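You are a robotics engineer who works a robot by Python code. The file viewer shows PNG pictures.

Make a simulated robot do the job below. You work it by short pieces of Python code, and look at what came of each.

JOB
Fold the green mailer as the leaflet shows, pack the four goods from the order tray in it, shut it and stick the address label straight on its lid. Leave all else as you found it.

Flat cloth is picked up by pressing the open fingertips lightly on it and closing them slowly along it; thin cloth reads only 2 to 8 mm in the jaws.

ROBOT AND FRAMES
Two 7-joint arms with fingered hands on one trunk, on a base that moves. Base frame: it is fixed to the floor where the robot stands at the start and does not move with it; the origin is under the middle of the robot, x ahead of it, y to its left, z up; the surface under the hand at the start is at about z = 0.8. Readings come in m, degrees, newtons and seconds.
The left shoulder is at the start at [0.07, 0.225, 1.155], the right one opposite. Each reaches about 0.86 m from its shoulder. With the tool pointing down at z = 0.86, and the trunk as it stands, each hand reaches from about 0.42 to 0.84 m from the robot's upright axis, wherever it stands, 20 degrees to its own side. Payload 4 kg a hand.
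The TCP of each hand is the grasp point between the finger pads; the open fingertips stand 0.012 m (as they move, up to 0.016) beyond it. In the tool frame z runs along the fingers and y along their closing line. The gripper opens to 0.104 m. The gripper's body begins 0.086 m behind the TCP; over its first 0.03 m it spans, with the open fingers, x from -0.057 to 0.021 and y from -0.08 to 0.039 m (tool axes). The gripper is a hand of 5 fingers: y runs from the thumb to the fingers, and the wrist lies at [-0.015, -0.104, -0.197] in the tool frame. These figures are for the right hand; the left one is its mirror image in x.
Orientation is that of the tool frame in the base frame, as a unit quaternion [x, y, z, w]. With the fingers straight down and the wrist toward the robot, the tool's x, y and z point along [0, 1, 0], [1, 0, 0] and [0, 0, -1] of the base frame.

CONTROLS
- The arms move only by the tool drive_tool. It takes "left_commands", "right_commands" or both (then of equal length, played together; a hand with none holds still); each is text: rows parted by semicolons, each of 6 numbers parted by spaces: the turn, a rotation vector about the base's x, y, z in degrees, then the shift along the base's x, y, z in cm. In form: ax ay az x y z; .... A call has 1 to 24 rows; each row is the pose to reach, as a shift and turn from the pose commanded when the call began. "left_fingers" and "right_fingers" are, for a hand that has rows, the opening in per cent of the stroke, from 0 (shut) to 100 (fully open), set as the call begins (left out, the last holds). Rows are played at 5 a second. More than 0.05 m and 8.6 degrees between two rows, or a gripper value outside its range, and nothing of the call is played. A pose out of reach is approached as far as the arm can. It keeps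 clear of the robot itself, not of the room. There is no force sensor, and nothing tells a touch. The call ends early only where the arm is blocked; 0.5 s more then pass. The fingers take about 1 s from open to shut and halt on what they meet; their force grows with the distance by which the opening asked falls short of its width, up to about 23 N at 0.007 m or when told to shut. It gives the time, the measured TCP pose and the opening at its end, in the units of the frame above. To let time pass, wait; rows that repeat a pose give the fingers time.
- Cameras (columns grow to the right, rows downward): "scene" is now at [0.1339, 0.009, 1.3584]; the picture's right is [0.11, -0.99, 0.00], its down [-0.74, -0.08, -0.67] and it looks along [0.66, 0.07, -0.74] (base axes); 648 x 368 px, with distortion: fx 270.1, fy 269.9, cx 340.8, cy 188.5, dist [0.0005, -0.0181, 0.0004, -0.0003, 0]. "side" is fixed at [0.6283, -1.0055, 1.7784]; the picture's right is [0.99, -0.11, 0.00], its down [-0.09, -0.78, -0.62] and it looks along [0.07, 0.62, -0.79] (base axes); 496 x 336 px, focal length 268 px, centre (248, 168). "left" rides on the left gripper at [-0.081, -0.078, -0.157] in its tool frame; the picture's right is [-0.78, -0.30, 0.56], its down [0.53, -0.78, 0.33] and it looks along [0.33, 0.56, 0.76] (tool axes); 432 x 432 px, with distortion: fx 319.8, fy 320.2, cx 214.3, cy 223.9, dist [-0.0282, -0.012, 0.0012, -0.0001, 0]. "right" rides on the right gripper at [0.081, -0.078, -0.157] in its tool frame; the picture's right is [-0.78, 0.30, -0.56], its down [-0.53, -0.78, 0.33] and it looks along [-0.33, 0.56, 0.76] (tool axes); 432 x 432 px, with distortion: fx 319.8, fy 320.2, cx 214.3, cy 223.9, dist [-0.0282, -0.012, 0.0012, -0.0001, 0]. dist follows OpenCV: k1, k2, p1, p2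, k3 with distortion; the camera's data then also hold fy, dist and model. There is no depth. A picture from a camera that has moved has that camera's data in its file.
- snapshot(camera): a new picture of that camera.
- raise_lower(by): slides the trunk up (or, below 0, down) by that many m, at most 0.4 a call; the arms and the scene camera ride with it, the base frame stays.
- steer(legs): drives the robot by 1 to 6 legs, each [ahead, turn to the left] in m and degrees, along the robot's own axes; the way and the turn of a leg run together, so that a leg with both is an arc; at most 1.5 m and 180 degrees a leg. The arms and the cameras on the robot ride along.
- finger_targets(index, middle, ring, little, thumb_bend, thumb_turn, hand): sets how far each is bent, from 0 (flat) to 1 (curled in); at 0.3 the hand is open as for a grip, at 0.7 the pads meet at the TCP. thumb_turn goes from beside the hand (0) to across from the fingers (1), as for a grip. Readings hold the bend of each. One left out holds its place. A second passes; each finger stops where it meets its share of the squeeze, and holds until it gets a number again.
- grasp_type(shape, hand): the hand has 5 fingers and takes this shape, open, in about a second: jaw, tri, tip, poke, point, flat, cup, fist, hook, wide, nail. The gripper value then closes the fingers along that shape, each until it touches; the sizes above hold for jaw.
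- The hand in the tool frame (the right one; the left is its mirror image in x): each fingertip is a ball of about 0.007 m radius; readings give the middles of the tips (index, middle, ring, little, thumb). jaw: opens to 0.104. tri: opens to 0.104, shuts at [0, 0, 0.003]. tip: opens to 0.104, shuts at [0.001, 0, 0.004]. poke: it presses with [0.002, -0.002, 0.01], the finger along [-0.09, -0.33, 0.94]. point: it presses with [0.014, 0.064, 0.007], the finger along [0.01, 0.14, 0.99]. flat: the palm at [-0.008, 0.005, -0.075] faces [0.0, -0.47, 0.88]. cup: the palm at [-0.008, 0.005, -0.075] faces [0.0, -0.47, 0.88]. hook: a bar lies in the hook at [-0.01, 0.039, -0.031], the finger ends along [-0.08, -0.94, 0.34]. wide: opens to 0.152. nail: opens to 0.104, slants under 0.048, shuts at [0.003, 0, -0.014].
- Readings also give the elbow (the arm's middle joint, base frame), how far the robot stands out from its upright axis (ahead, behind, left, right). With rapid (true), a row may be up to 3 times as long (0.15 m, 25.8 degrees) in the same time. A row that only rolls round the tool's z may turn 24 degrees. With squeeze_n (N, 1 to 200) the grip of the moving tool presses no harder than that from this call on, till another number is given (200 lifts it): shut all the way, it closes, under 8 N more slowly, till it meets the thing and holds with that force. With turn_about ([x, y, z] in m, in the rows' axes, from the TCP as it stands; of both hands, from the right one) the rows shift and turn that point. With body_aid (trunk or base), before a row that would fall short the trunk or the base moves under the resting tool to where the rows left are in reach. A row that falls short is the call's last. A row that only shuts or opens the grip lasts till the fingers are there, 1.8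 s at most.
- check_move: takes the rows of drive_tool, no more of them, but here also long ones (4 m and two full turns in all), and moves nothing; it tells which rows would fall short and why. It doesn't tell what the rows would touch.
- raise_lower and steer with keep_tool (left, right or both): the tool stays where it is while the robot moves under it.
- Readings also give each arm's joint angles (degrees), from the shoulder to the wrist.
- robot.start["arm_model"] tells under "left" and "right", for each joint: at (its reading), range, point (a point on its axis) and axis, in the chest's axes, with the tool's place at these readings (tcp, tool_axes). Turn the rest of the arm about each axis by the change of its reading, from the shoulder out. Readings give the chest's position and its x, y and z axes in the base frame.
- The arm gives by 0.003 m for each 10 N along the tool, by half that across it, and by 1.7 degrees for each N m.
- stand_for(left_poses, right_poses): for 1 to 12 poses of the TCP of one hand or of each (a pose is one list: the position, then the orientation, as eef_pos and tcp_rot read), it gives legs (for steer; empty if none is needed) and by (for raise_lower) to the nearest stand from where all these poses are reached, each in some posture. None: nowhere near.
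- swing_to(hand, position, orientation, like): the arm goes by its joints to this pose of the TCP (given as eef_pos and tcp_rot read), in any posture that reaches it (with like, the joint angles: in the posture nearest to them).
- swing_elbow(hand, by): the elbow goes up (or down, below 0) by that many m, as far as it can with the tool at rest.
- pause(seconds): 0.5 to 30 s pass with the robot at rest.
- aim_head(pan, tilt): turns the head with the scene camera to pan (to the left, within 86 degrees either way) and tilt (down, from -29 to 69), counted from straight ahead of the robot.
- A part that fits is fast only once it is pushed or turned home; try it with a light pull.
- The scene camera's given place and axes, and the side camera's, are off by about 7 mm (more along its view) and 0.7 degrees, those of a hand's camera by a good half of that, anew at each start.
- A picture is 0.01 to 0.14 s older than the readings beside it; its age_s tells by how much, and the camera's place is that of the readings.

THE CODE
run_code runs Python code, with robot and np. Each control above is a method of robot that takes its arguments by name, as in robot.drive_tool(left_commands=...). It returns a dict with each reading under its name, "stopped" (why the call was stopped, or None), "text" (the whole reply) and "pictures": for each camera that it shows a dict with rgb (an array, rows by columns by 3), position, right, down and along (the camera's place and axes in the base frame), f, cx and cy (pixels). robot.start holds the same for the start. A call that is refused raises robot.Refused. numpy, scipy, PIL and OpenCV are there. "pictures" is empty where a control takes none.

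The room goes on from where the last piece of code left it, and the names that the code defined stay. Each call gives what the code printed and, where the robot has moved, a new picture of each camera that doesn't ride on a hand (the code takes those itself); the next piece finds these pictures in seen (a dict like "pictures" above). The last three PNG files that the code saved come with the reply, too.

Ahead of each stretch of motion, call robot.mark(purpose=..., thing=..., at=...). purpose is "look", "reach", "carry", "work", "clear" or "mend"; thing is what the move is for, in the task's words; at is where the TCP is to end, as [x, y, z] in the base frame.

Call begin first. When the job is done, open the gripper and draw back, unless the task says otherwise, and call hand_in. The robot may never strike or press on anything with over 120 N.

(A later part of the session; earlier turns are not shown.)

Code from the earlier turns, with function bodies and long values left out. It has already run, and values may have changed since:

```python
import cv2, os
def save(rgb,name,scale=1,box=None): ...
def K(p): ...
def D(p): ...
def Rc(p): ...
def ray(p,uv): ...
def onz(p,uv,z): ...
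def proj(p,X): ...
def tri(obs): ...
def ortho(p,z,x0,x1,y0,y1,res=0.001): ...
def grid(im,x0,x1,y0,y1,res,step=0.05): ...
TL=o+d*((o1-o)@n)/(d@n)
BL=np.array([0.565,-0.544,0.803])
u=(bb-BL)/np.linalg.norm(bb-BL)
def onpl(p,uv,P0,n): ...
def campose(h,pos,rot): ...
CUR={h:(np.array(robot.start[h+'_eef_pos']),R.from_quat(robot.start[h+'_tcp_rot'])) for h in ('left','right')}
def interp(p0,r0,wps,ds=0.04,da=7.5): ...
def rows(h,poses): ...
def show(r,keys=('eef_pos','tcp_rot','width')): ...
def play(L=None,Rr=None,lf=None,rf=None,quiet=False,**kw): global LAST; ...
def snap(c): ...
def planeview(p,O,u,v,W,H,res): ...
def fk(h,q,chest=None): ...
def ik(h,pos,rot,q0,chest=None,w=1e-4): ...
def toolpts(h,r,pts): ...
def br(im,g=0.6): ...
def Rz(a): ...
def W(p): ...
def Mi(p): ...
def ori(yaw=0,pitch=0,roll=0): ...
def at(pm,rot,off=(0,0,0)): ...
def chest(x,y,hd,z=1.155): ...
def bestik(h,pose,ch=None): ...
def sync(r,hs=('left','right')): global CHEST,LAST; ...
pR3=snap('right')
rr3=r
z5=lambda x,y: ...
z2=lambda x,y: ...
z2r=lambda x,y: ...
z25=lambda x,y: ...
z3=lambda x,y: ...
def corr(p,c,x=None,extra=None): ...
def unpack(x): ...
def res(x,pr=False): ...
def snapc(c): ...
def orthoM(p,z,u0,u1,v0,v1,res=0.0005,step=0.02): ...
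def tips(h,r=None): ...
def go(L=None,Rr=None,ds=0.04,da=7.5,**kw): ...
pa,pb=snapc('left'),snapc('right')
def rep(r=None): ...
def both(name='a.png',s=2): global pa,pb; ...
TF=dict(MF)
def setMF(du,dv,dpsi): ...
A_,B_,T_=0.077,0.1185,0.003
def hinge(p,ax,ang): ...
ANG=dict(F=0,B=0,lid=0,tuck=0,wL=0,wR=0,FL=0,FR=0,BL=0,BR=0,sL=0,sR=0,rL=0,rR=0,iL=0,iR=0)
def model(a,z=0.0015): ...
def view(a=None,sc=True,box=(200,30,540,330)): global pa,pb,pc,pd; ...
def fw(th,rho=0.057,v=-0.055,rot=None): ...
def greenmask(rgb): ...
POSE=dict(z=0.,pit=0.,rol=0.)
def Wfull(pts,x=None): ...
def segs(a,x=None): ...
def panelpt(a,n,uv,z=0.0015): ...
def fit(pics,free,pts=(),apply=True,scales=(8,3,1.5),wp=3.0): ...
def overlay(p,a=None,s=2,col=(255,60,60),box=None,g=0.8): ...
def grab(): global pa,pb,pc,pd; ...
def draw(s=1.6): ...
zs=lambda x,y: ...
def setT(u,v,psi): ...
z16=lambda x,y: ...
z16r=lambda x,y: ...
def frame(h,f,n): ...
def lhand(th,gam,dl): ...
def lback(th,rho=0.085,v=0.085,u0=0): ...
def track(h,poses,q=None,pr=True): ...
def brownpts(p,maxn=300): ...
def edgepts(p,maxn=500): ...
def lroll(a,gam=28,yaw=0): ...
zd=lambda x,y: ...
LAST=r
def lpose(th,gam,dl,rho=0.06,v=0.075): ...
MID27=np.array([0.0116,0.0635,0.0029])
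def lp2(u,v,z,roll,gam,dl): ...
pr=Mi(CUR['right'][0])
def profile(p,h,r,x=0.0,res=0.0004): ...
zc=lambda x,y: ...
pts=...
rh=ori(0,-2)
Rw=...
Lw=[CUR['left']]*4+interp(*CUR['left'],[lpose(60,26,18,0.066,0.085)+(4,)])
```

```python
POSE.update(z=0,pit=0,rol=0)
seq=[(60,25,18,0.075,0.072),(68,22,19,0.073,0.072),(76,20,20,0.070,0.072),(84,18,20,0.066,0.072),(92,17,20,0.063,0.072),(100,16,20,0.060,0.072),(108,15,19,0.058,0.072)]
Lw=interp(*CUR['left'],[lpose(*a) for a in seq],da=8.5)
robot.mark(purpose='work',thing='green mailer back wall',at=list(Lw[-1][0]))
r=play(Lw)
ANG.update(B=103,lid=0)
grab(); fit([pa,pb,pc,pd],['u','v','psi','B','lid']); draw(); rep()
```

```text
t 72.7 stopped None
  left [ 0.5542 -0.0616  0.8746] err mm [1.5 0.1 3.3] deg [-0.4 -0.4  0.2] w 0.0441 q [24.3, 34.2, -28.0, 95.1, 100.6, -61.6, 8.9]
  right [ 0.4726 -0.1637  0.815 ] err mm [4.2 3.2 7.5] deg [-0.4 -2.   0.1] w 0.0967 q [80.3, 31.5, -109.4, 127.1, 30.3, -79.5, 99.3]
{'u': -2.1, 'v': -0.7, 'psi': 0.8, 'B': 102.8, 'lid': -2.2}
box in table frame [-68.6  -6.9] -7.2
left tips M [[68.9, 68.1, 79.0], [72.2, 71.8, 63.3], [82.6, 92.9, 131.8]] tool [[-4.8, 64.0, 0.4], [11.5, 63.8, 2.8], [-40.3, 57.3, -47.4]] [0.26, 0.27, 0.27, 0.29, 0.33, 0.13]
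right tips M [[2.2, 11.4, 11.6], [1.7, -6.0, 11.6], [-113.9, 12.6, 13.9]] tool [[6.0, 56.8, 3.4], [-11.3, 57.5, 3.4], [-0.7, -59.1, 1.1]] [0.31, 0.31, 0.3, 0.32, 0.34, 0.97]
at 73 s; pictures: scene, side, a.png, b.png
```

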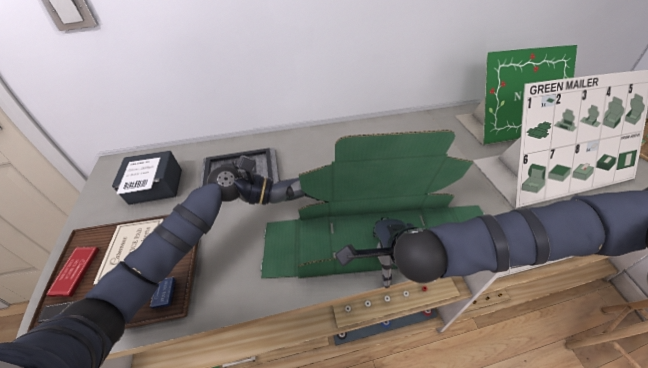

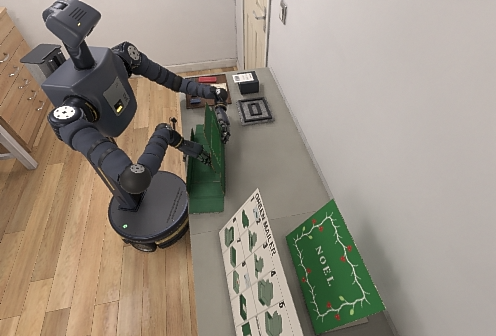

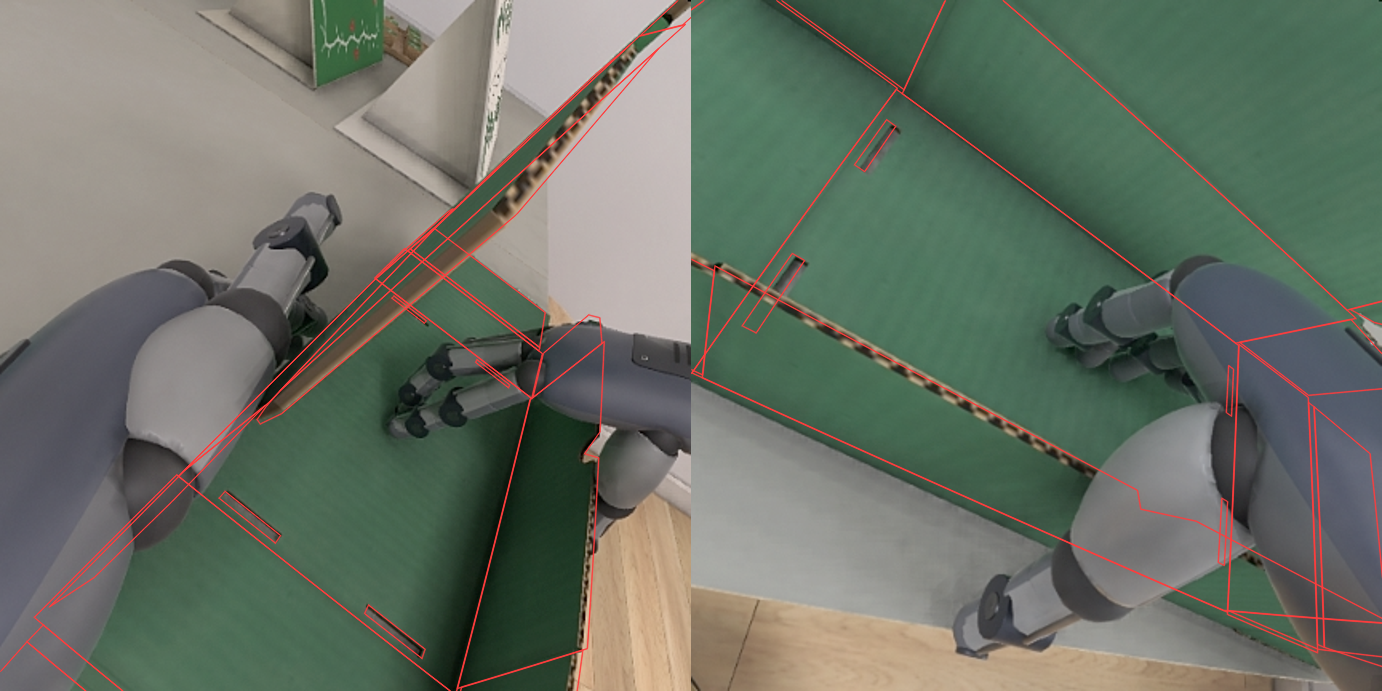

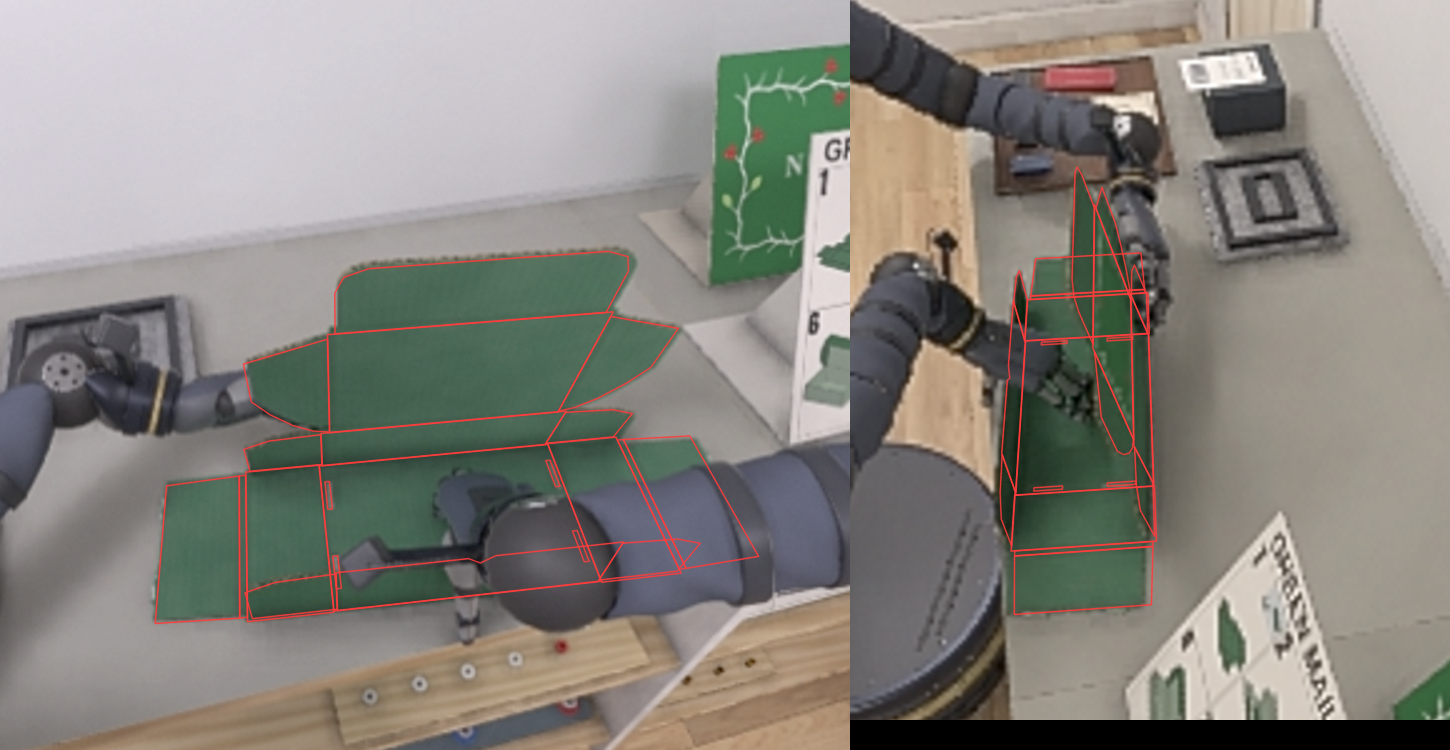

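```python
seq=[(115,15,19,0.058,0.072),(122,15,18,0.057,0.072),(128,15,17,0.056,0.072),(133,15,16,0.056,0.072),(138,15,15,0.056,0.072)]
Lw=interp(*CUR['left'],[lpose(*a) for a in seq],da=8.5)
r=play(Lw)
ANG.update(B=132,lid=-4)
grab(); fit([pa,pb,pc,pd],['u','v','psi','B','lid']); draw(); rep()
```

```text
t 76.5 stopped None
  left [ 0.5279 -0.059   0.8325] err mm [2.2 0.6 3. ] deg [-0.5 -0.3  0.3] w 0.0436 q [10.8, 33.7, -23.5, 103.4, 96.5, -50.4, -22.0]
  right [ 0.4708 -0.1641  0.8137] err mm [2.4 2.8 6.2] deg [-0.3 -2.1 -0. ] w 0.0968 q [80.2, 31.5, -109.5, 127.2, 30.4, -79.7, 99.4]
{'u': -2.9, 'v': 7.8, 'psi': -1.5, 'B': 99.7, 'lid': 39.5}
box in table frame [-70.5   1.1] -8.7
left tips M [[32.2, 62.6, 62.2], [43.1, 65.2, 49.6], [19.7, 91.0, 112.4]] tool [[-6.8, 63.8, 0.8], [9.8, 63.7, 3.7], [-40.3, 57.3, -47.4]] [0.26, 0.27, 0.27, 0.29, 0.33, 0.14]
right tips M [[3.2, 3.1, 10.4], [5.4, -13.8, 9.9], [-112.9, 1.5, 12.5]] tool [[6.0, 56.8, 3.4], [-10.8, 59.7, 3.9], [-0.7, -59.1, 1.1]] [0.31, 0.3, 0.3, 0.32, 0.34, 0.97]
at 77 s; pictures: scene, side, a.png, b.png
```

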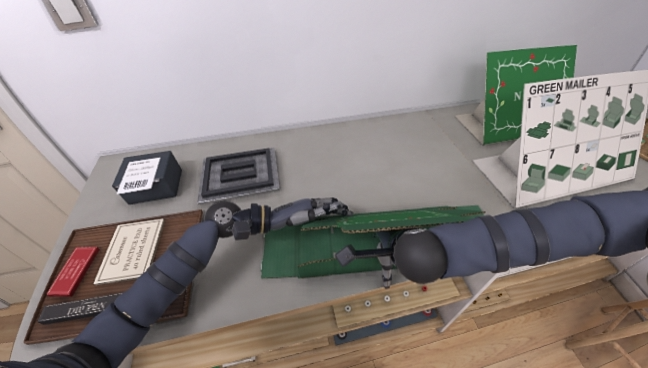

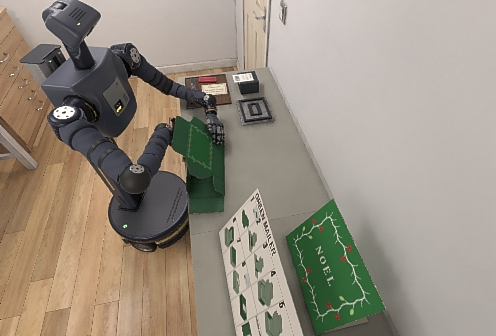

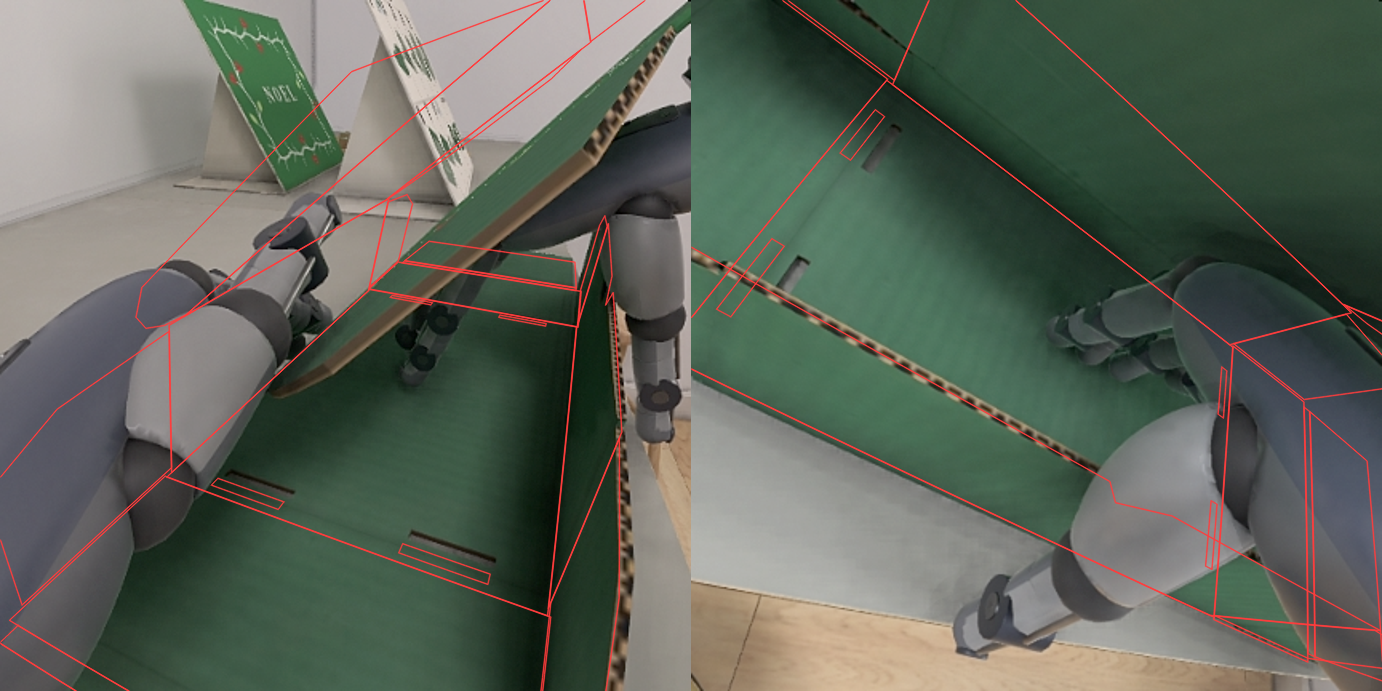

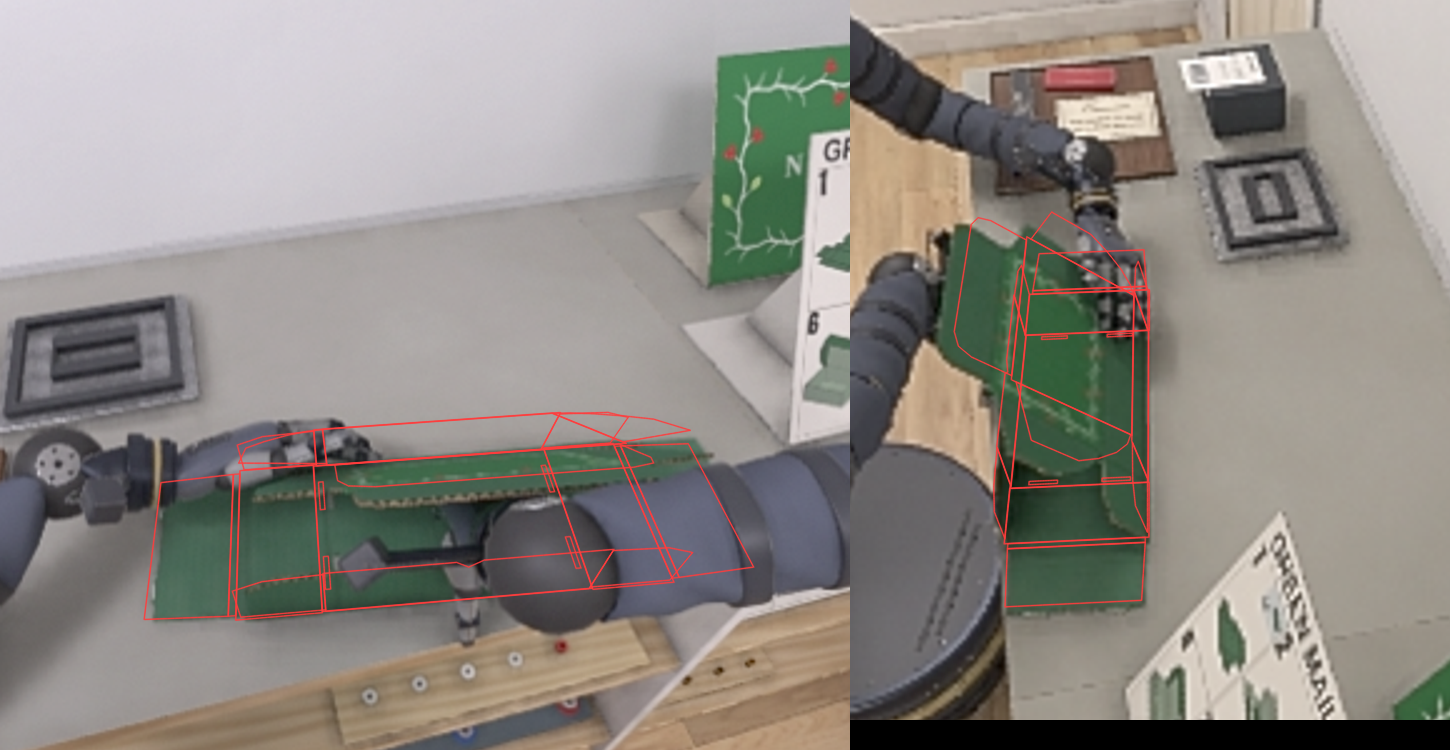

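```python
setT(-68.6,-6.9,-7.2); ANG.update(B=88,lid=0,F=88)
MCP=np.array([[0.012,0.033,-0.083],[-0.010,0.036,-0.084],[-0.029,0.031,-0.081],[-0.046,0.021,-0.083]])
def cap(a,b,r0,r1,n=5): return [(a+(b-a)*t,r0+(r1-r0)*t) for t in np.linspace(0,1,n)]
def handmodel(h,ft):
    ft=np.array(ft,float).copy()
    if h=='left': ft[:,0]*=-1
    S={}
    for i,nm in enumerate(('idx','mid','ring','lit')):
        a=MCP[i];b=ft[i];d=np.linalg.norm(b-a); l1,l2=(0.048,0.042) if i<3 else (0.04,0.036)
        if i==1: l1,l2=0.051,0.045
        e=(b-a)/d; o=np.array([0,e[2],-e[1]]); o/=np.linalg.norm(o)
        x=(l1*l1-l2*l2+d*d)/(2*d); y=np.sqrt(max(l1*l1-x*x,0)); p=a+e*x+o*y
        S[nm]=cap(a,p,0.0095,0.009)+cap(p,b,0.009,0.0075)[1:-1]; S[nm+'T']=[(b,0.007)]
    S['palm']=sum([cap(m,np.array([m[0]*0.5-0.008,-0.05,-0.12]),0.012,0.016) for m in MCP],[])
    c=np.array([0.008,-0.028,-0.095]) ; t=ft[4]
    if t[0]>0.02: c=np.array([0.018,-0.03,-0.10])
    d=np.linalg.norm(t-c); e=(t-c)/d; o=np.array([0,-e[2],e[1]]) if t[0]<0.02 else np.array([1.,0,0]); o=o-e*(o@e); o/=np.linalg.norm(o)
    l1,l2=0.046,0.058; x=(l1*l1-l2*l2+d*d)/(2*d); y=np.sqrt(max(l1*l1-x*x,0)); p=c+e*x+o*y*0.7
    S['thenar']=cap(c,p,0.017,0.013); S['th']=cap(p,t,0.01,0.009)[:-1]; S['thT']=[(t,0.008)]
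    S['wrist']=cap(np.array([-0.015,-0.062,-0.14]),np.array([-0.015,-0.104,-0.197]),0.034,0.047,4)
    S['cam']=cap(np.array([0.0,-0.085,-0.17]),np.array([0.07,-0.085,-0.17]),0.012,0.012,3)+[(np.array([0.086,-0.086,-0.168]),0.028)]
    names=[];C=[];Rr=[]
    for k,v_ in S.items():
        for c_,r_ in v_: names.append(k);C.append(c_);Rr.append(r_)
    C=np.array(C)
    if h=='left': C[:,0]*=-1
    return np.array(names),C,np.array(Rr)
def polydist(Pt,poly):
    n=np.zeros(3)
    for i in range(len(poly)): n+=np.cross(poly[i],poly[(i+1)%len(poly)])
    n/=np.linalg.norm(n); e1=poly[1]-poly[0]; e1/=np.linalg.norm(e1); e2=np.cross(n,e1)
    q=np.c_[(Pt-poly[0])@e1,(Pt-poly[0])@e2]; hgt=(Pt-poly[0])@n; pp=np.c_[(poly-poly[0])@e1,(poly-poly[0])@e2].astype(np.float32)*1000
    d=np.array([cv2.pointPolygonTest(pp,(float(x*1000),float(y*1000)),True) for x,y in q])/1000
    return np.hypot(hgt,np.minimum(d,0))
def tab(p): return TF['o']+Rz(TF['psi']).apply(np.array(p,float))
LEAF=np.array([BL,BL+u*0.43,TL+u*0.43,TL]); LEAF2=np.array([BL,TL,[0.755,-0.525,0.803]])
OBST={'leaf':LEAF,'leaf2':LEAF2,'gray':tab([(0.14,0.205,0.025),(0.33,0.205,0.025),(0.33,0.43,0.025),(0.14,0.43,0.025)]),'tray':tab([(-0.15,0.385,0.03),(0.115,0.385,0.03),(0.115,0.71,0.03),(-0.15,0.71,0.03)]),'disp':tab([(0.15,0.47,0.09),(0.32,0.47,0.09),(0.32,0.62,0.09),(0.15,0.62,0.09)]),'table':tab([(-0.183,-1,-0.0015),(0.42,-1,-0.0015),(0.42,0.73,-0.0015),(-0.183,0.73,-0.0015)])}
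def clear(h,pose,ft,a=None,lim=0.006,other=None,tag=''):
    nm,C,Rr=handmodel(h,ft); Pw=pose[0]+pose[1].apply(C); out=[]
    polys={k:Wfull(v_) for k,v_ in model(a or ANG).items() if not k.startswith('slot')}; polys.update(OBST)
    for k,poly in polys.items():
        d=polydist(Pw,poly)-Rr-0.0015; L_=lim if k not in OBST or k=='table' else 0.02
        for part in dict.fromkeys(nm[d<L_]): out.append('%s/%s %.0f'%(k,part,d[nm==part].min()*1000))
    if other is not None:
        oh='left' if h=='right' else 'right'; n2,C2,R2=handmodel(oh,other[1]); P2=other[0][0]+other[0][1].apply(C2)
        dd=np.linalg.norm(Pw[:,None]-P2[None],axis=2)-Rr[:,None]-R2[None]; i,j=np.unravel_index(dd.argmin(),dd.shape)
        if dd.min()<0.035: out.append('HANDS %s/%s %.0f'%(nm[i],n2[j],dd.min()*1000))
    print(tag,'; '.join(out))
def A(**k): a=dict(ANG); a.update(k); return a
ftL=np.array(LAST['left_fingertips']); ftR=np.array(LAST['right_fingertips'])
def earpt(phi,su,sv,rho=0.056,z=0.036,off=0.0085):
    t=np.radians(phi); d=np.array([-su*np.sin(t),sv*np.cos(t),0]); n=np.array([su*np.cos(t),sv*np.sin(t),0])
    return np.array([su*A_,sv*0.1155,z])+rho*d+off*n
def lear(gam,dl=35,th=90): return lhand(th,gam,dl)[0]
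oth=(CUR['right'],ftR)
for phi,gam in((0,22),(30,30),(60,42),(90,55),(112,60),(134,62)):
    clear('left',at(earpt(phi,1,1),lear(gam),MID27),ftL,A(BL=phi),other=oth,tag='BL%d'%phi)
for phi,gam in((0,62),(30,58),(60,50),(90,42),(112,35),(134,30)):
    clear('left',at(earpt(phi,-1,1),lear(gam),MID27),ftL,A(BL=86,FL=phi),other=oth,tag='FL%d'%phi)
```

```text
BL0 BL/idx 3; BL/idxT -0; BL/mid 4; BL/midT -2; BL/ringT 2
BL30 BL/idx 1; BL/idxT -5; BL/mid 6; BL/midT -2
BL60 BL/idx -2; BL/idxT -8; BL/midT -2
BL90 BL/idx -2; BL/idxT -8; BL/midT -2
BL112 BL/idx -0; BL/idxT -8; BL/midT -1
BL134 BL/idx 2; BL/idxT -5; BL/mid 6; BL/midT -1; HANDS cam/cam 19
FL0 FL/idx -0; FL/idxT -2; FL/mid -3; FL/midT -1; FL/ring 1; FL/ringT -1
FL30 FL/idx -2; FL/idxT -6; FL/mid 1; FL/midT -2; FL/ringT 5
FL60 FL/idx -3; FL/idxT -8; FL/mid 4; FL/midT -2
FL90 FL/idx -2; FL/idxT -8; FL/midT -2
FL112 FL/idx 0; FL/idxT -7; FL/midT -1; BL/mid 5
FL134 FL/idx 3; FL/idxT -4; FL/midT -1
at 77 s; pictures: none, as the robot has not moved
```

```python
IDX27=np.array([-0.0068,0.0625,0.001])
Lw=interp(*CUR['left'],[lpose(126,15,18,0.057,0.073),lpose(112,16,21,0.057,0.08),lpose(98,18,25,0.057,0.095),at((0.092,0.125,0.058),lear(20,30),IDX27),at(earpt(0,1,1,z=0.047,off=0.02),lear(22,33),IDX27)],da=8.5)
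robot.mark(purpose='reach',thing='green mailer back-left ear',at=list(Lw[-1][0]))
r=play(Lw)
grab(); fit([pa,pb,pc,pd],['B','lid'],scales=(3,1.5)); fit([pa,pb,pc,pd],['u','v','psi','B','lid','F'],scales=(2,1.5)); draw(); rep()
```

```text
t 79.9 stopped None
  left [0.5831 0.0322 0.8645] err mm [ 1.3 -0.5  1.5] deg [ 0.2  0.1 -0.2] w 0.0447 q [25.3, 45.5, -26.0, 93.0, 100.8, -69.3, 25.7]
  right [ 0.4712 -0.1642  0.8131] err mm [2.8 2.7 5.6] deg [-0.2 -1.7  0.1] w 0.0958 q [80.2, 31.5, -109.5, 127.1, 30.5, -79.5, 99.3]
{'B': 90.4, 'lid': -3.6}
box in table frame [-68.6  -6.9] -7.2
{'u': -1.5, 'v': 0.6, 'psi': -0.4, 'B': 90.1, 'lid': -3.1, 'F': 88.6}
box in table frame [-70.   -6.1] -7.6
left tips M [[97.6, 171.6, 48.0], [98.2, 179.0, 31.8], [124.6, 187.1, 98.8]] tool [[-6.2, 61.7, 1.3], [11.4, 63.9, 3.0], [-40.3, 57.3, -47.4]] [0.28, 0.27, 0.27, 0.29, 0.33, 0.14]
right tips M [[2.1, 10.2, 9.4], [2.6, -7.0, 9.7], [-113.9, 10.6, 12.3]] tool [[6.0, 56.8, 3.4], [-11.1, 58.3, 3.1], [-0.7, -59.1, 1.1]] [0.31, 0.3, 0.3, 0.32, 0.34, 0.97]
at 80 s; pictures: scene, side, a.png, b.png
```

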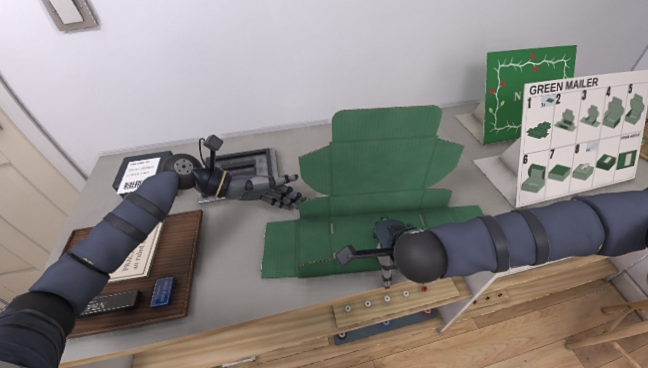

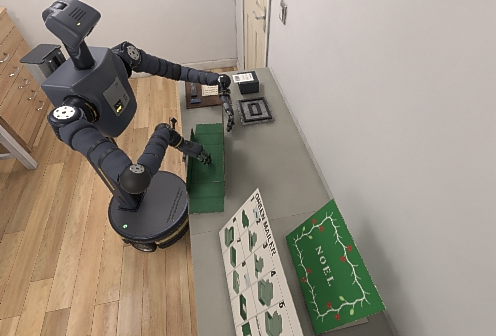

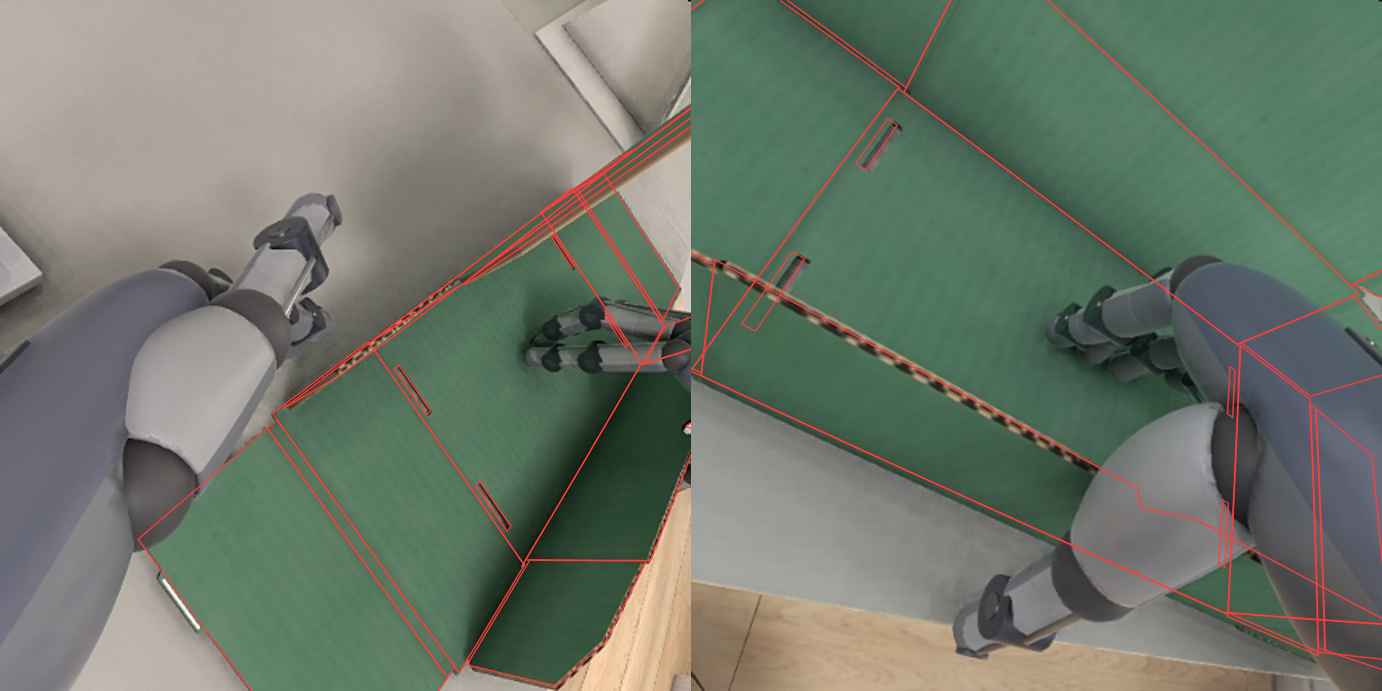

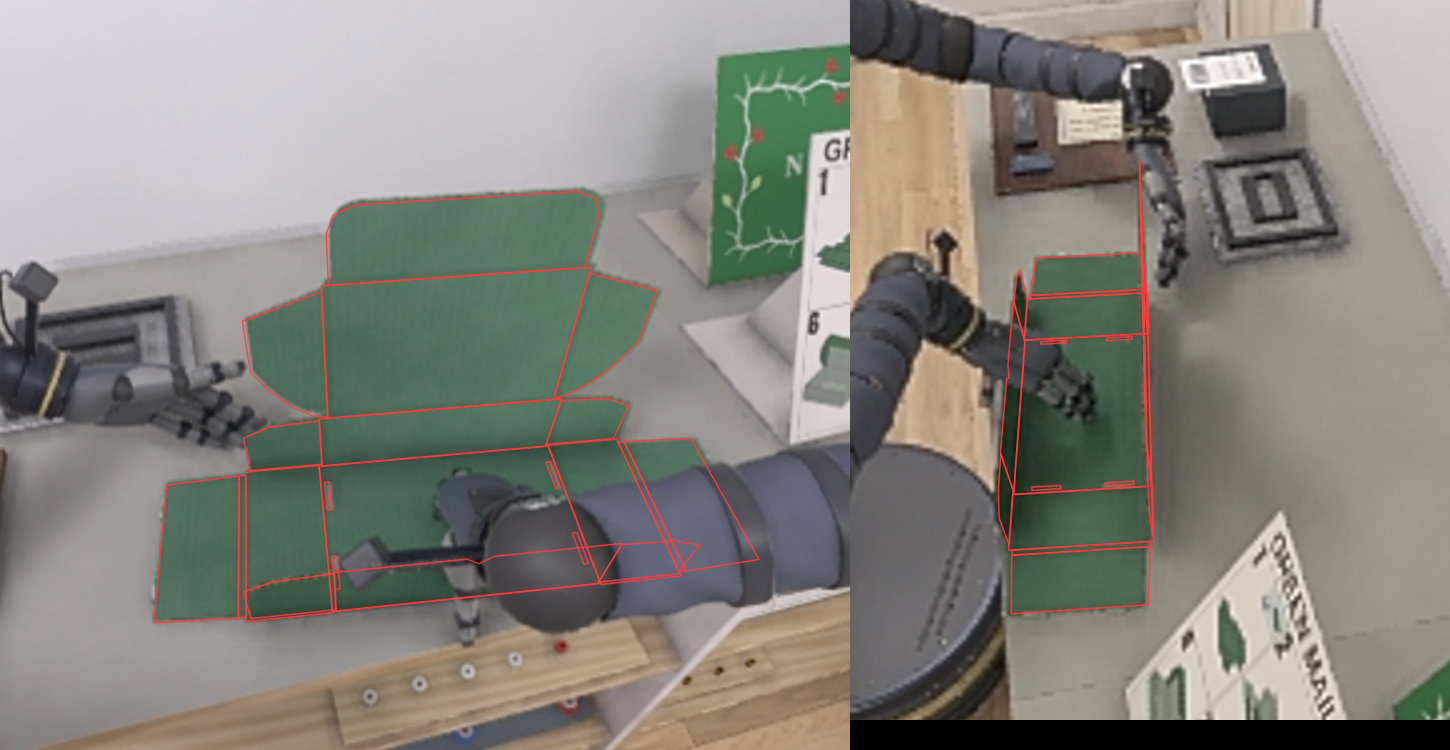

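```python
ftL=np.array(LAST['left_fingertips'])
def bl(phi,**k): return at(earpt(phi,1,1,z=0.046,**k),lear(np.interp(phi,[0,40,90,135],[22,30,42,46]),33),IDX27)
phis=[0,14,28,42,56,70,84,98,110,121,129,135]
for phi in (0,28,56,84,110,135): clear('left',bl(phi),ftL,A(BL=phi),other=(CUR['right'],ftR),tag='BL%d'%phi,lim=0.008)
robot.mark(purpose='work',thing='green mailer back-left ear',at=list(bl(135)[0]))
r=play([bl(p) for p in phis])
ANG.update(BL=130)
grab(); fit([pa,pb,pc,pd],['B','BL'],scales=(3,1.5)); draw(); rep()
```

```text
BL0 BL/idx 3; BL/idxT -1; BL/mid 6; BL/midT -0; BL/ringT 3; table/lit 7; table/litT 3
BL28 BL/idx 6; BL/idxT -0; BL/midT 4; sL/ringT 6; rL/ringT 6; iL/lit 4; iL/litT 0; table/lit 7; table/litT 3
BL56 BL/idx 7; BL/idxT -0; BL/midT 7; sL/ringT 6; sL/litT 4; rL/lit 7; rL/litT 1; iL/lit 5; iL/litT 0; table/lit 8; table/litT 3
BL84 BL/idx 8; BL/idxT 0; BL/midT 8; sL/ringT 6; sL/lit 5; sL/litT 1; rL/lit 7; table/lit 8; table/litT 4
BL110 base/ringT 8; BL/idx 7; BL/idxT 1; BL/midT 7; sL/ringT 6; sL/lit 5; sL/litT 1; table/lit 8; table/litT 4
BL135 base/ringT 6; base/litT 5; BL/idx 5; BL/idxT 1; BL/midT 5; sL/lit 5; sL/litT 1; table/lit 8; table/litT 4
t 83.1 stopped None
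  left [ 0.5028 -0.073   0.8506] err mm [2.4 0.2 1.2] deg [-0.3 -0.  -0.3] w 0.0439 q [5.8, 37.7, -29.2, 124.4, 46.9, -46.5, 65.4]
  right [ 0.4709 -0.1641  0.8134] err mm [2.5 2.8 5.9] deg [-0.3 -1.8 -0. ] w 0.0967 q [80.2, 31.4, -109.5, 127.1, 30.4, -79.6, 99.4]
{'B': 86.9, 'BL': 184.2}
box in table frame [-70.   -6.1] -7.6
left tips M [[34.9, 82.4, 48.1], [34.6, 89.8, 30.8], [40.9, 104.2, 101.5]] tool [[-7.2, 63.5, -0.2], [11.4, 63.9, 3.0], [-40.3, 57.3, -47.4]] [0.26, 0.27, 0.27, 0.29, 0.33, 0.15]
right tips M [[1.9, 10.2, 9.8], [2.3, -7.0, 10.2], [-114.2, 10.8, 12.5]] tool [[6.0, 56.8, 3.4], [-11.1, 58.3, 3.1], [-0.7, -59.1, 1.1]] [0.31, 0.3, 0.3, 0.32, 0.34, 0.97]
at 83 s; pictures: scene, side, a.png, b.png
```

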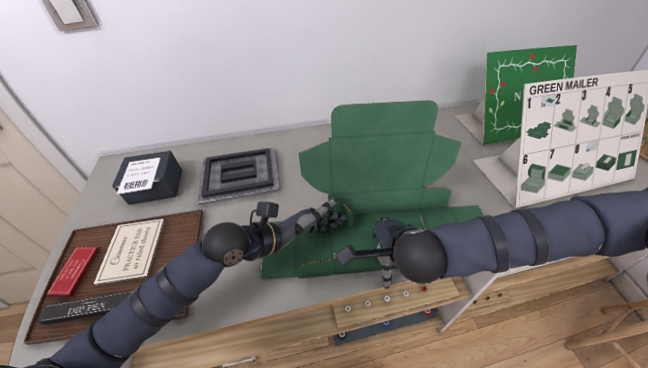

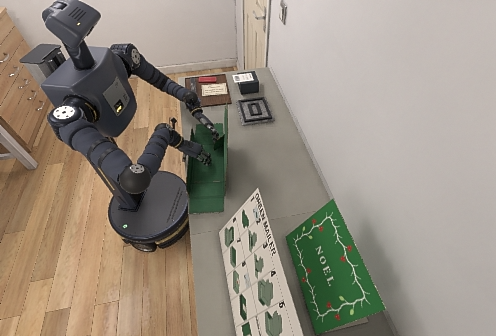

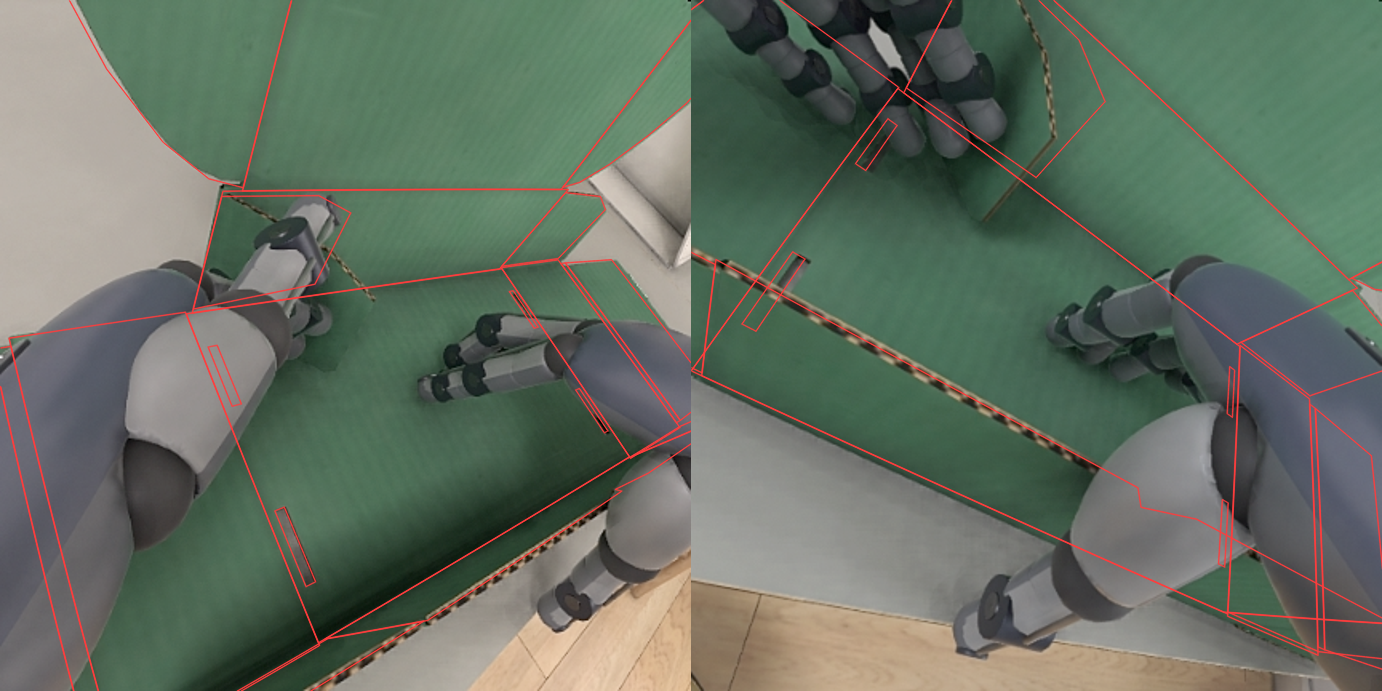

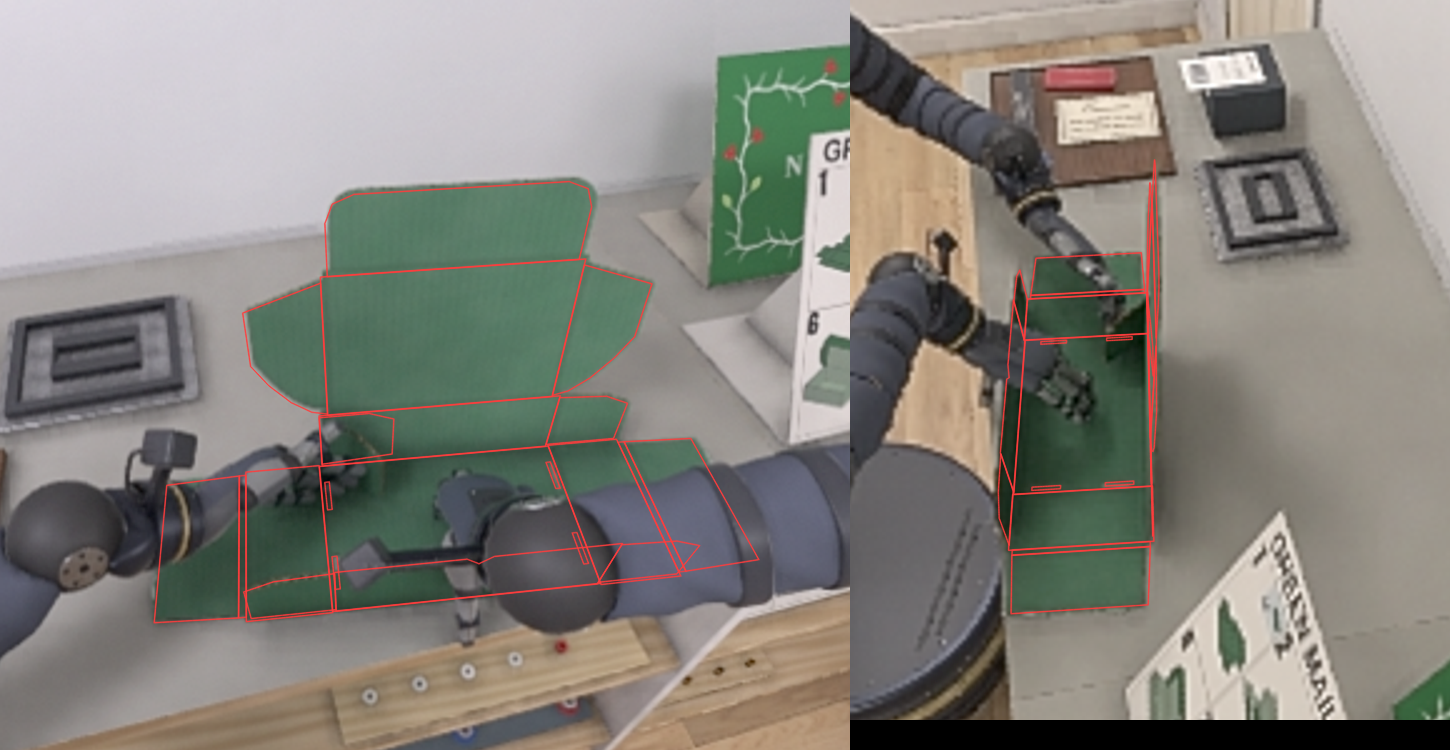

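```python
ANG.update(BL=130)
fit([],['BL'],[(pb,'BL',(.08,.1875),z16r(983,222)),(pb,'BL',(.132,.1875),z16r(1054,138)),(pa,'BL',(.132,.1875),z16(374,298))],scales=(2,))
def fl(phi,**k): return at(earpt(phi,-1,1,z=0.047,**k),lear(np.interp(phi,[0,50,90,135],[62,52,42,30]),33),IDX27)
if 124<ANG['BL']<140:
    Lw=interp(*CUR['left'],[bl(115),bl(95),at((0.012,0.15,0.048),lear(50,33),IDX27),at((-0.02,0.195,0.049),lear(55,33),IDX27),at((-0.06,0.208,0.049),lear(60,33),IDX27),at((-0.095,0.203,0.049),lear(62,33),IDX27),fl(0,off=0.017)],da=8.5)
    ANG.update(BL=86,B=90)
    for i,p in enumerate(Lw): clear('left',p,ftL,other=(CUR['right'],ftR),tag=str(i),lim=0.0)
    print(robot.check_move(left_commands=rows('left',Lw))['text'])
    robot.mark(purpose='reach',thing='green mailer front-left ear',at=list(Lw[-1][0]))
    r=play(Lw)
    grab(); draw(); rep()
```

```text
{'BL': 141.1}
  resid BL (0.132, 0.1875) [-0.4  2.6]
box in table frame [-70.   -6.1] -7.6
at 83 s; pictures: none, as the robot has not moved
```

```python
Lw=interp(*CUR['left'],[bl(115),bl(95),at((0.012,0.15,0.048),lear(50,33),IDX27),at((-0.02,0.195,0.049),lear(55,33),IDX27),at((-0.06,0.208,0.049),lear(60,33),IDX27),at((-0.095,0.203,0.049),lear(62,33),IDX27),fl(0,off=0.017)],da=8.5)
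ANG.update(BL=90,B=90)
for i,p in enumerate(Lw): clear('left',p,ftL,other=(CUR['right'],ftR),tag=str(i),lim=0.0)
c=robot.check_move(left_commands=rows('left',Lw))['text']; print(c)
robot.mark(purpose='reach',thing='green mailer front-left ear',at=list(Lw[-1][0]))
if 'short' not in c: r=play(Lw)
grab(); draw(); rep()
```

```text
0 BL/idx -9; BL/mid -8; BL/midT -1; BL/ringT -4
1 BL/idxT -5
2 
3 
4 
5 
6 
7 
8 
left hand would fall short: row 8, 9 (row 8: joint 4 at its end (1 is at the shoulder); short by 0.02 m and 1.0 degrees; the last pose is in reach with the trunk moved by 0.05 m; with body_aid the robot looks for a place from which the rows are in reach)
left fingertips at the last pose, as now bent (base frame): [[0.441, 0.001, 0.848], [0.441, 0.009, 0.831], [0.441, 0.022, 0.818], [0.435, 0.047, 0.812], [0.433, 0.023, 0.901]]
left tips M [[34.9, 82.4, 48.1], [34.6, 89.8, 30.8], [40.9, 104.2, 101.5]] tool [[-7.2, 63.5, -0.2], [11.4, 63.9, 3.0], [-40.3, 57.3, -47.4]] [0.26, 0.27, 0.27, 0.29, 0.33, 0.15]
right tips M [[1.9, 10.2, 9.8], [2.3, -7.0, 10.2], [-114.2, 10.8, 12.5]] tool [[6.0, 56.8, 3.4], [-11.1, 58.3, 3.1], [-0.7, -59.1, 1.1]] [0.31, 0.3, 0.3, 0.32, 0.34, 0.97]
at 86 s; pictures: scene, side, a.png, b.png
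```

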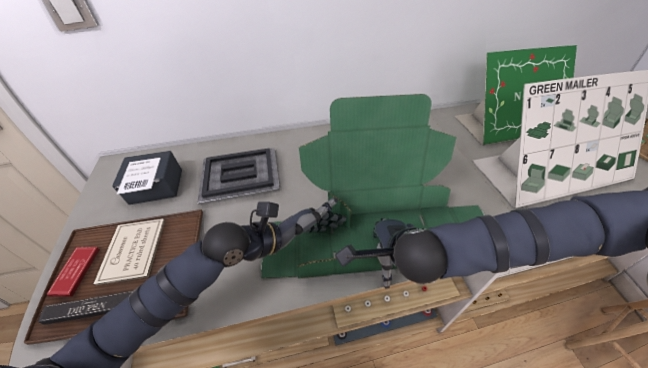

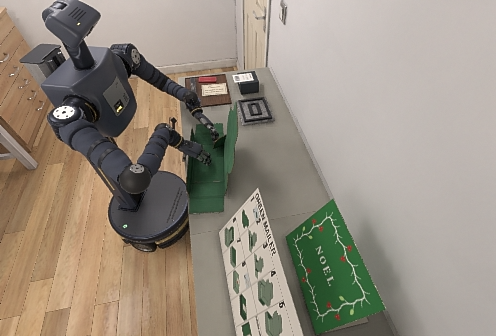

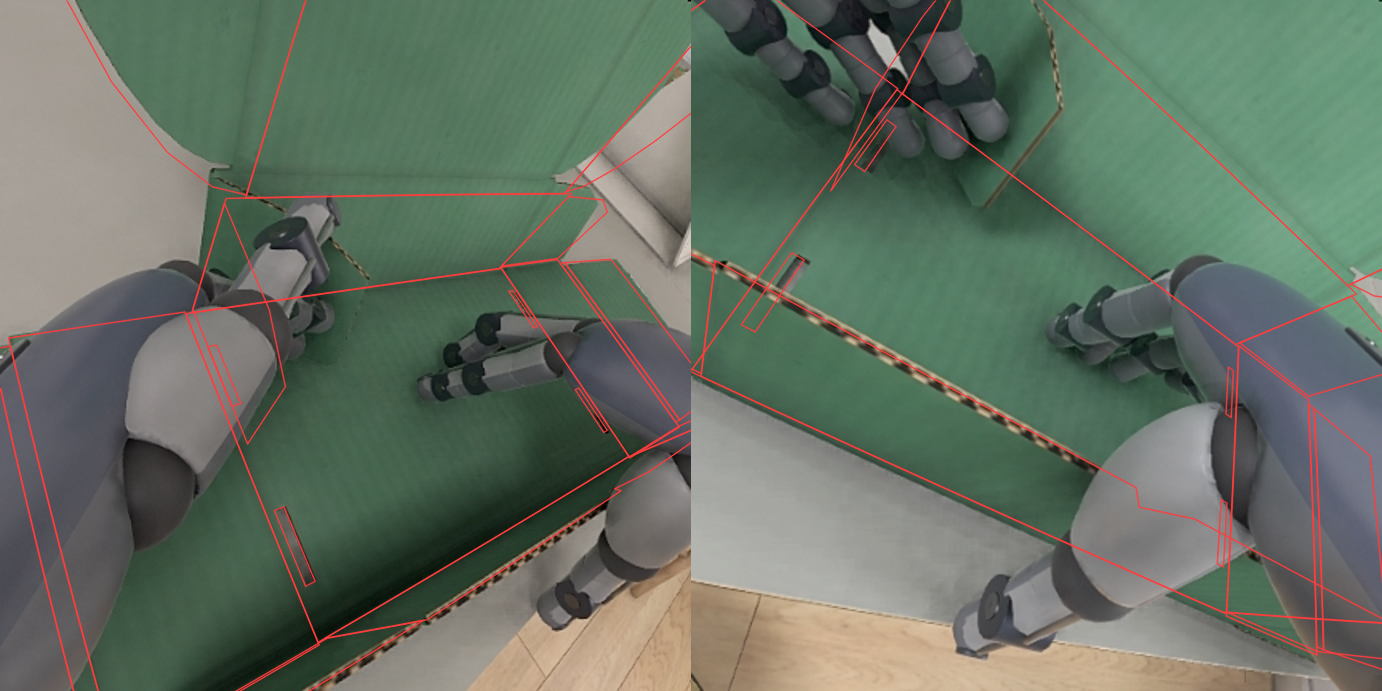

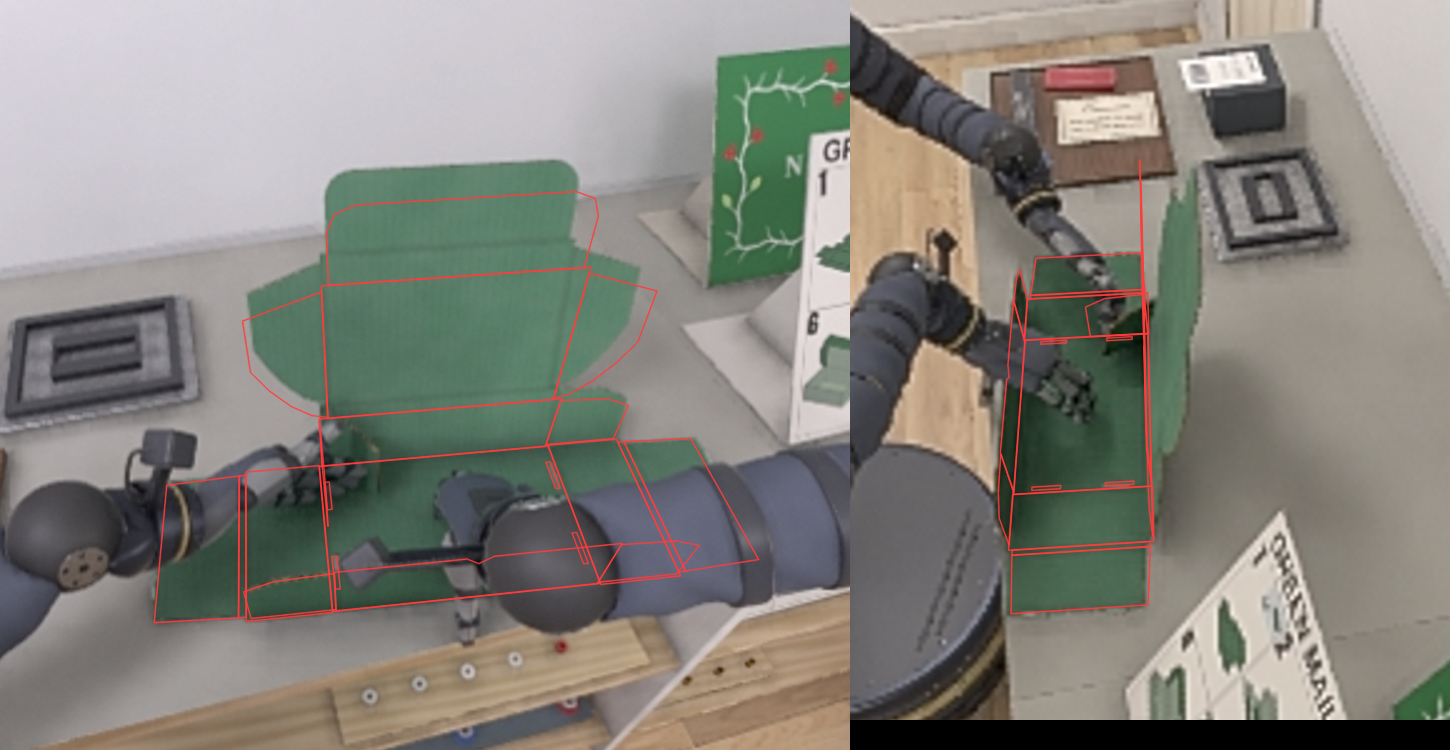

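```python
def fl(phi,**k): return at(earpt(phi,-1,1,z=0.047,**k),lear(np.interp(phi,[0,50,90,135],[44,44,40,30]),33),IDX27)
Lw=interp(*CUR['left'],[bl(115),bl(95),at((0.012,0.15,0.048),lear(44,33),IDX27),at((-0.02,0.195,0.049),lear(44,33),IDX27),at((-0.06,0.208,0.049),lear(44,33),IDX27),at((-0.097,0.203,0.049),lear(44,33),IDX27),fl(0,off=0.022)],da=8.5)
c=robot.check_move(left_commands=rows('left',Lw))['text']; print(c)
r=play(Lw if 'short' not in c else Lw[:5])
grab(); fit([pc,pd],['B','lid'],scales=(3,1.5)); draw(); rep()
```

```text
every row is in reach
left fingertips at the last pose, as now bent (base frame): [[0.429, 0.0, 0.848], [0.435, 0.008, 0.831], [0.437, 0.021, 0.818], [0.436, 0.048, 0.812], [0.444, 0.022, 0.901]]
t 89.9 stopped None
  left [0.3745 0.0209 0.8512] err mm [ 0.6 -1.7 -0.4] deg [0.1 0.1 0. ] w 0.0444 q [-35.1, 55.5, -9.1, 143.6, 49.0, -30.1, 61.1]
  right [ 0.4714 -0.1652  0.8142] err mm [3.  1.7 6.7] deg [-0.2 -1.8  0.1] w 0.0967 q [80.2, 31.5, -109.5, 127.2, 30.4, -79.6, 99.4]
{'B': 77.6, 'lid': -1.6}
box in table frame [-70.   -6.1] -7.6
left tips M [[-98.1, 169.2, 46.3], [-97.6, 177.8, 30.0], [-89.4, 191.7, 100.7]] tool [[-7.0, 63.0, 1.6], [11.4, 63.9, 3.0], [-40.3, 57.3, -47.4]] [0.27, 0.27, 0.27, 0.29, 0.33, 0.15]
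right tips M [[2.4, 9.2, 10.6], [3.7, -8.0, 9.6], [-113.7, 9.6, 13.3]] tool [[6.0, 56.8, 3.4], [-11.1, 59.2, 4.4], [-0.7, -59.1, 1.1]] [0.31, 0.3, 0.3, 0.32, 0.34, 0.97]
at 90 s; pictures: scene, side, a.png, b.png
```

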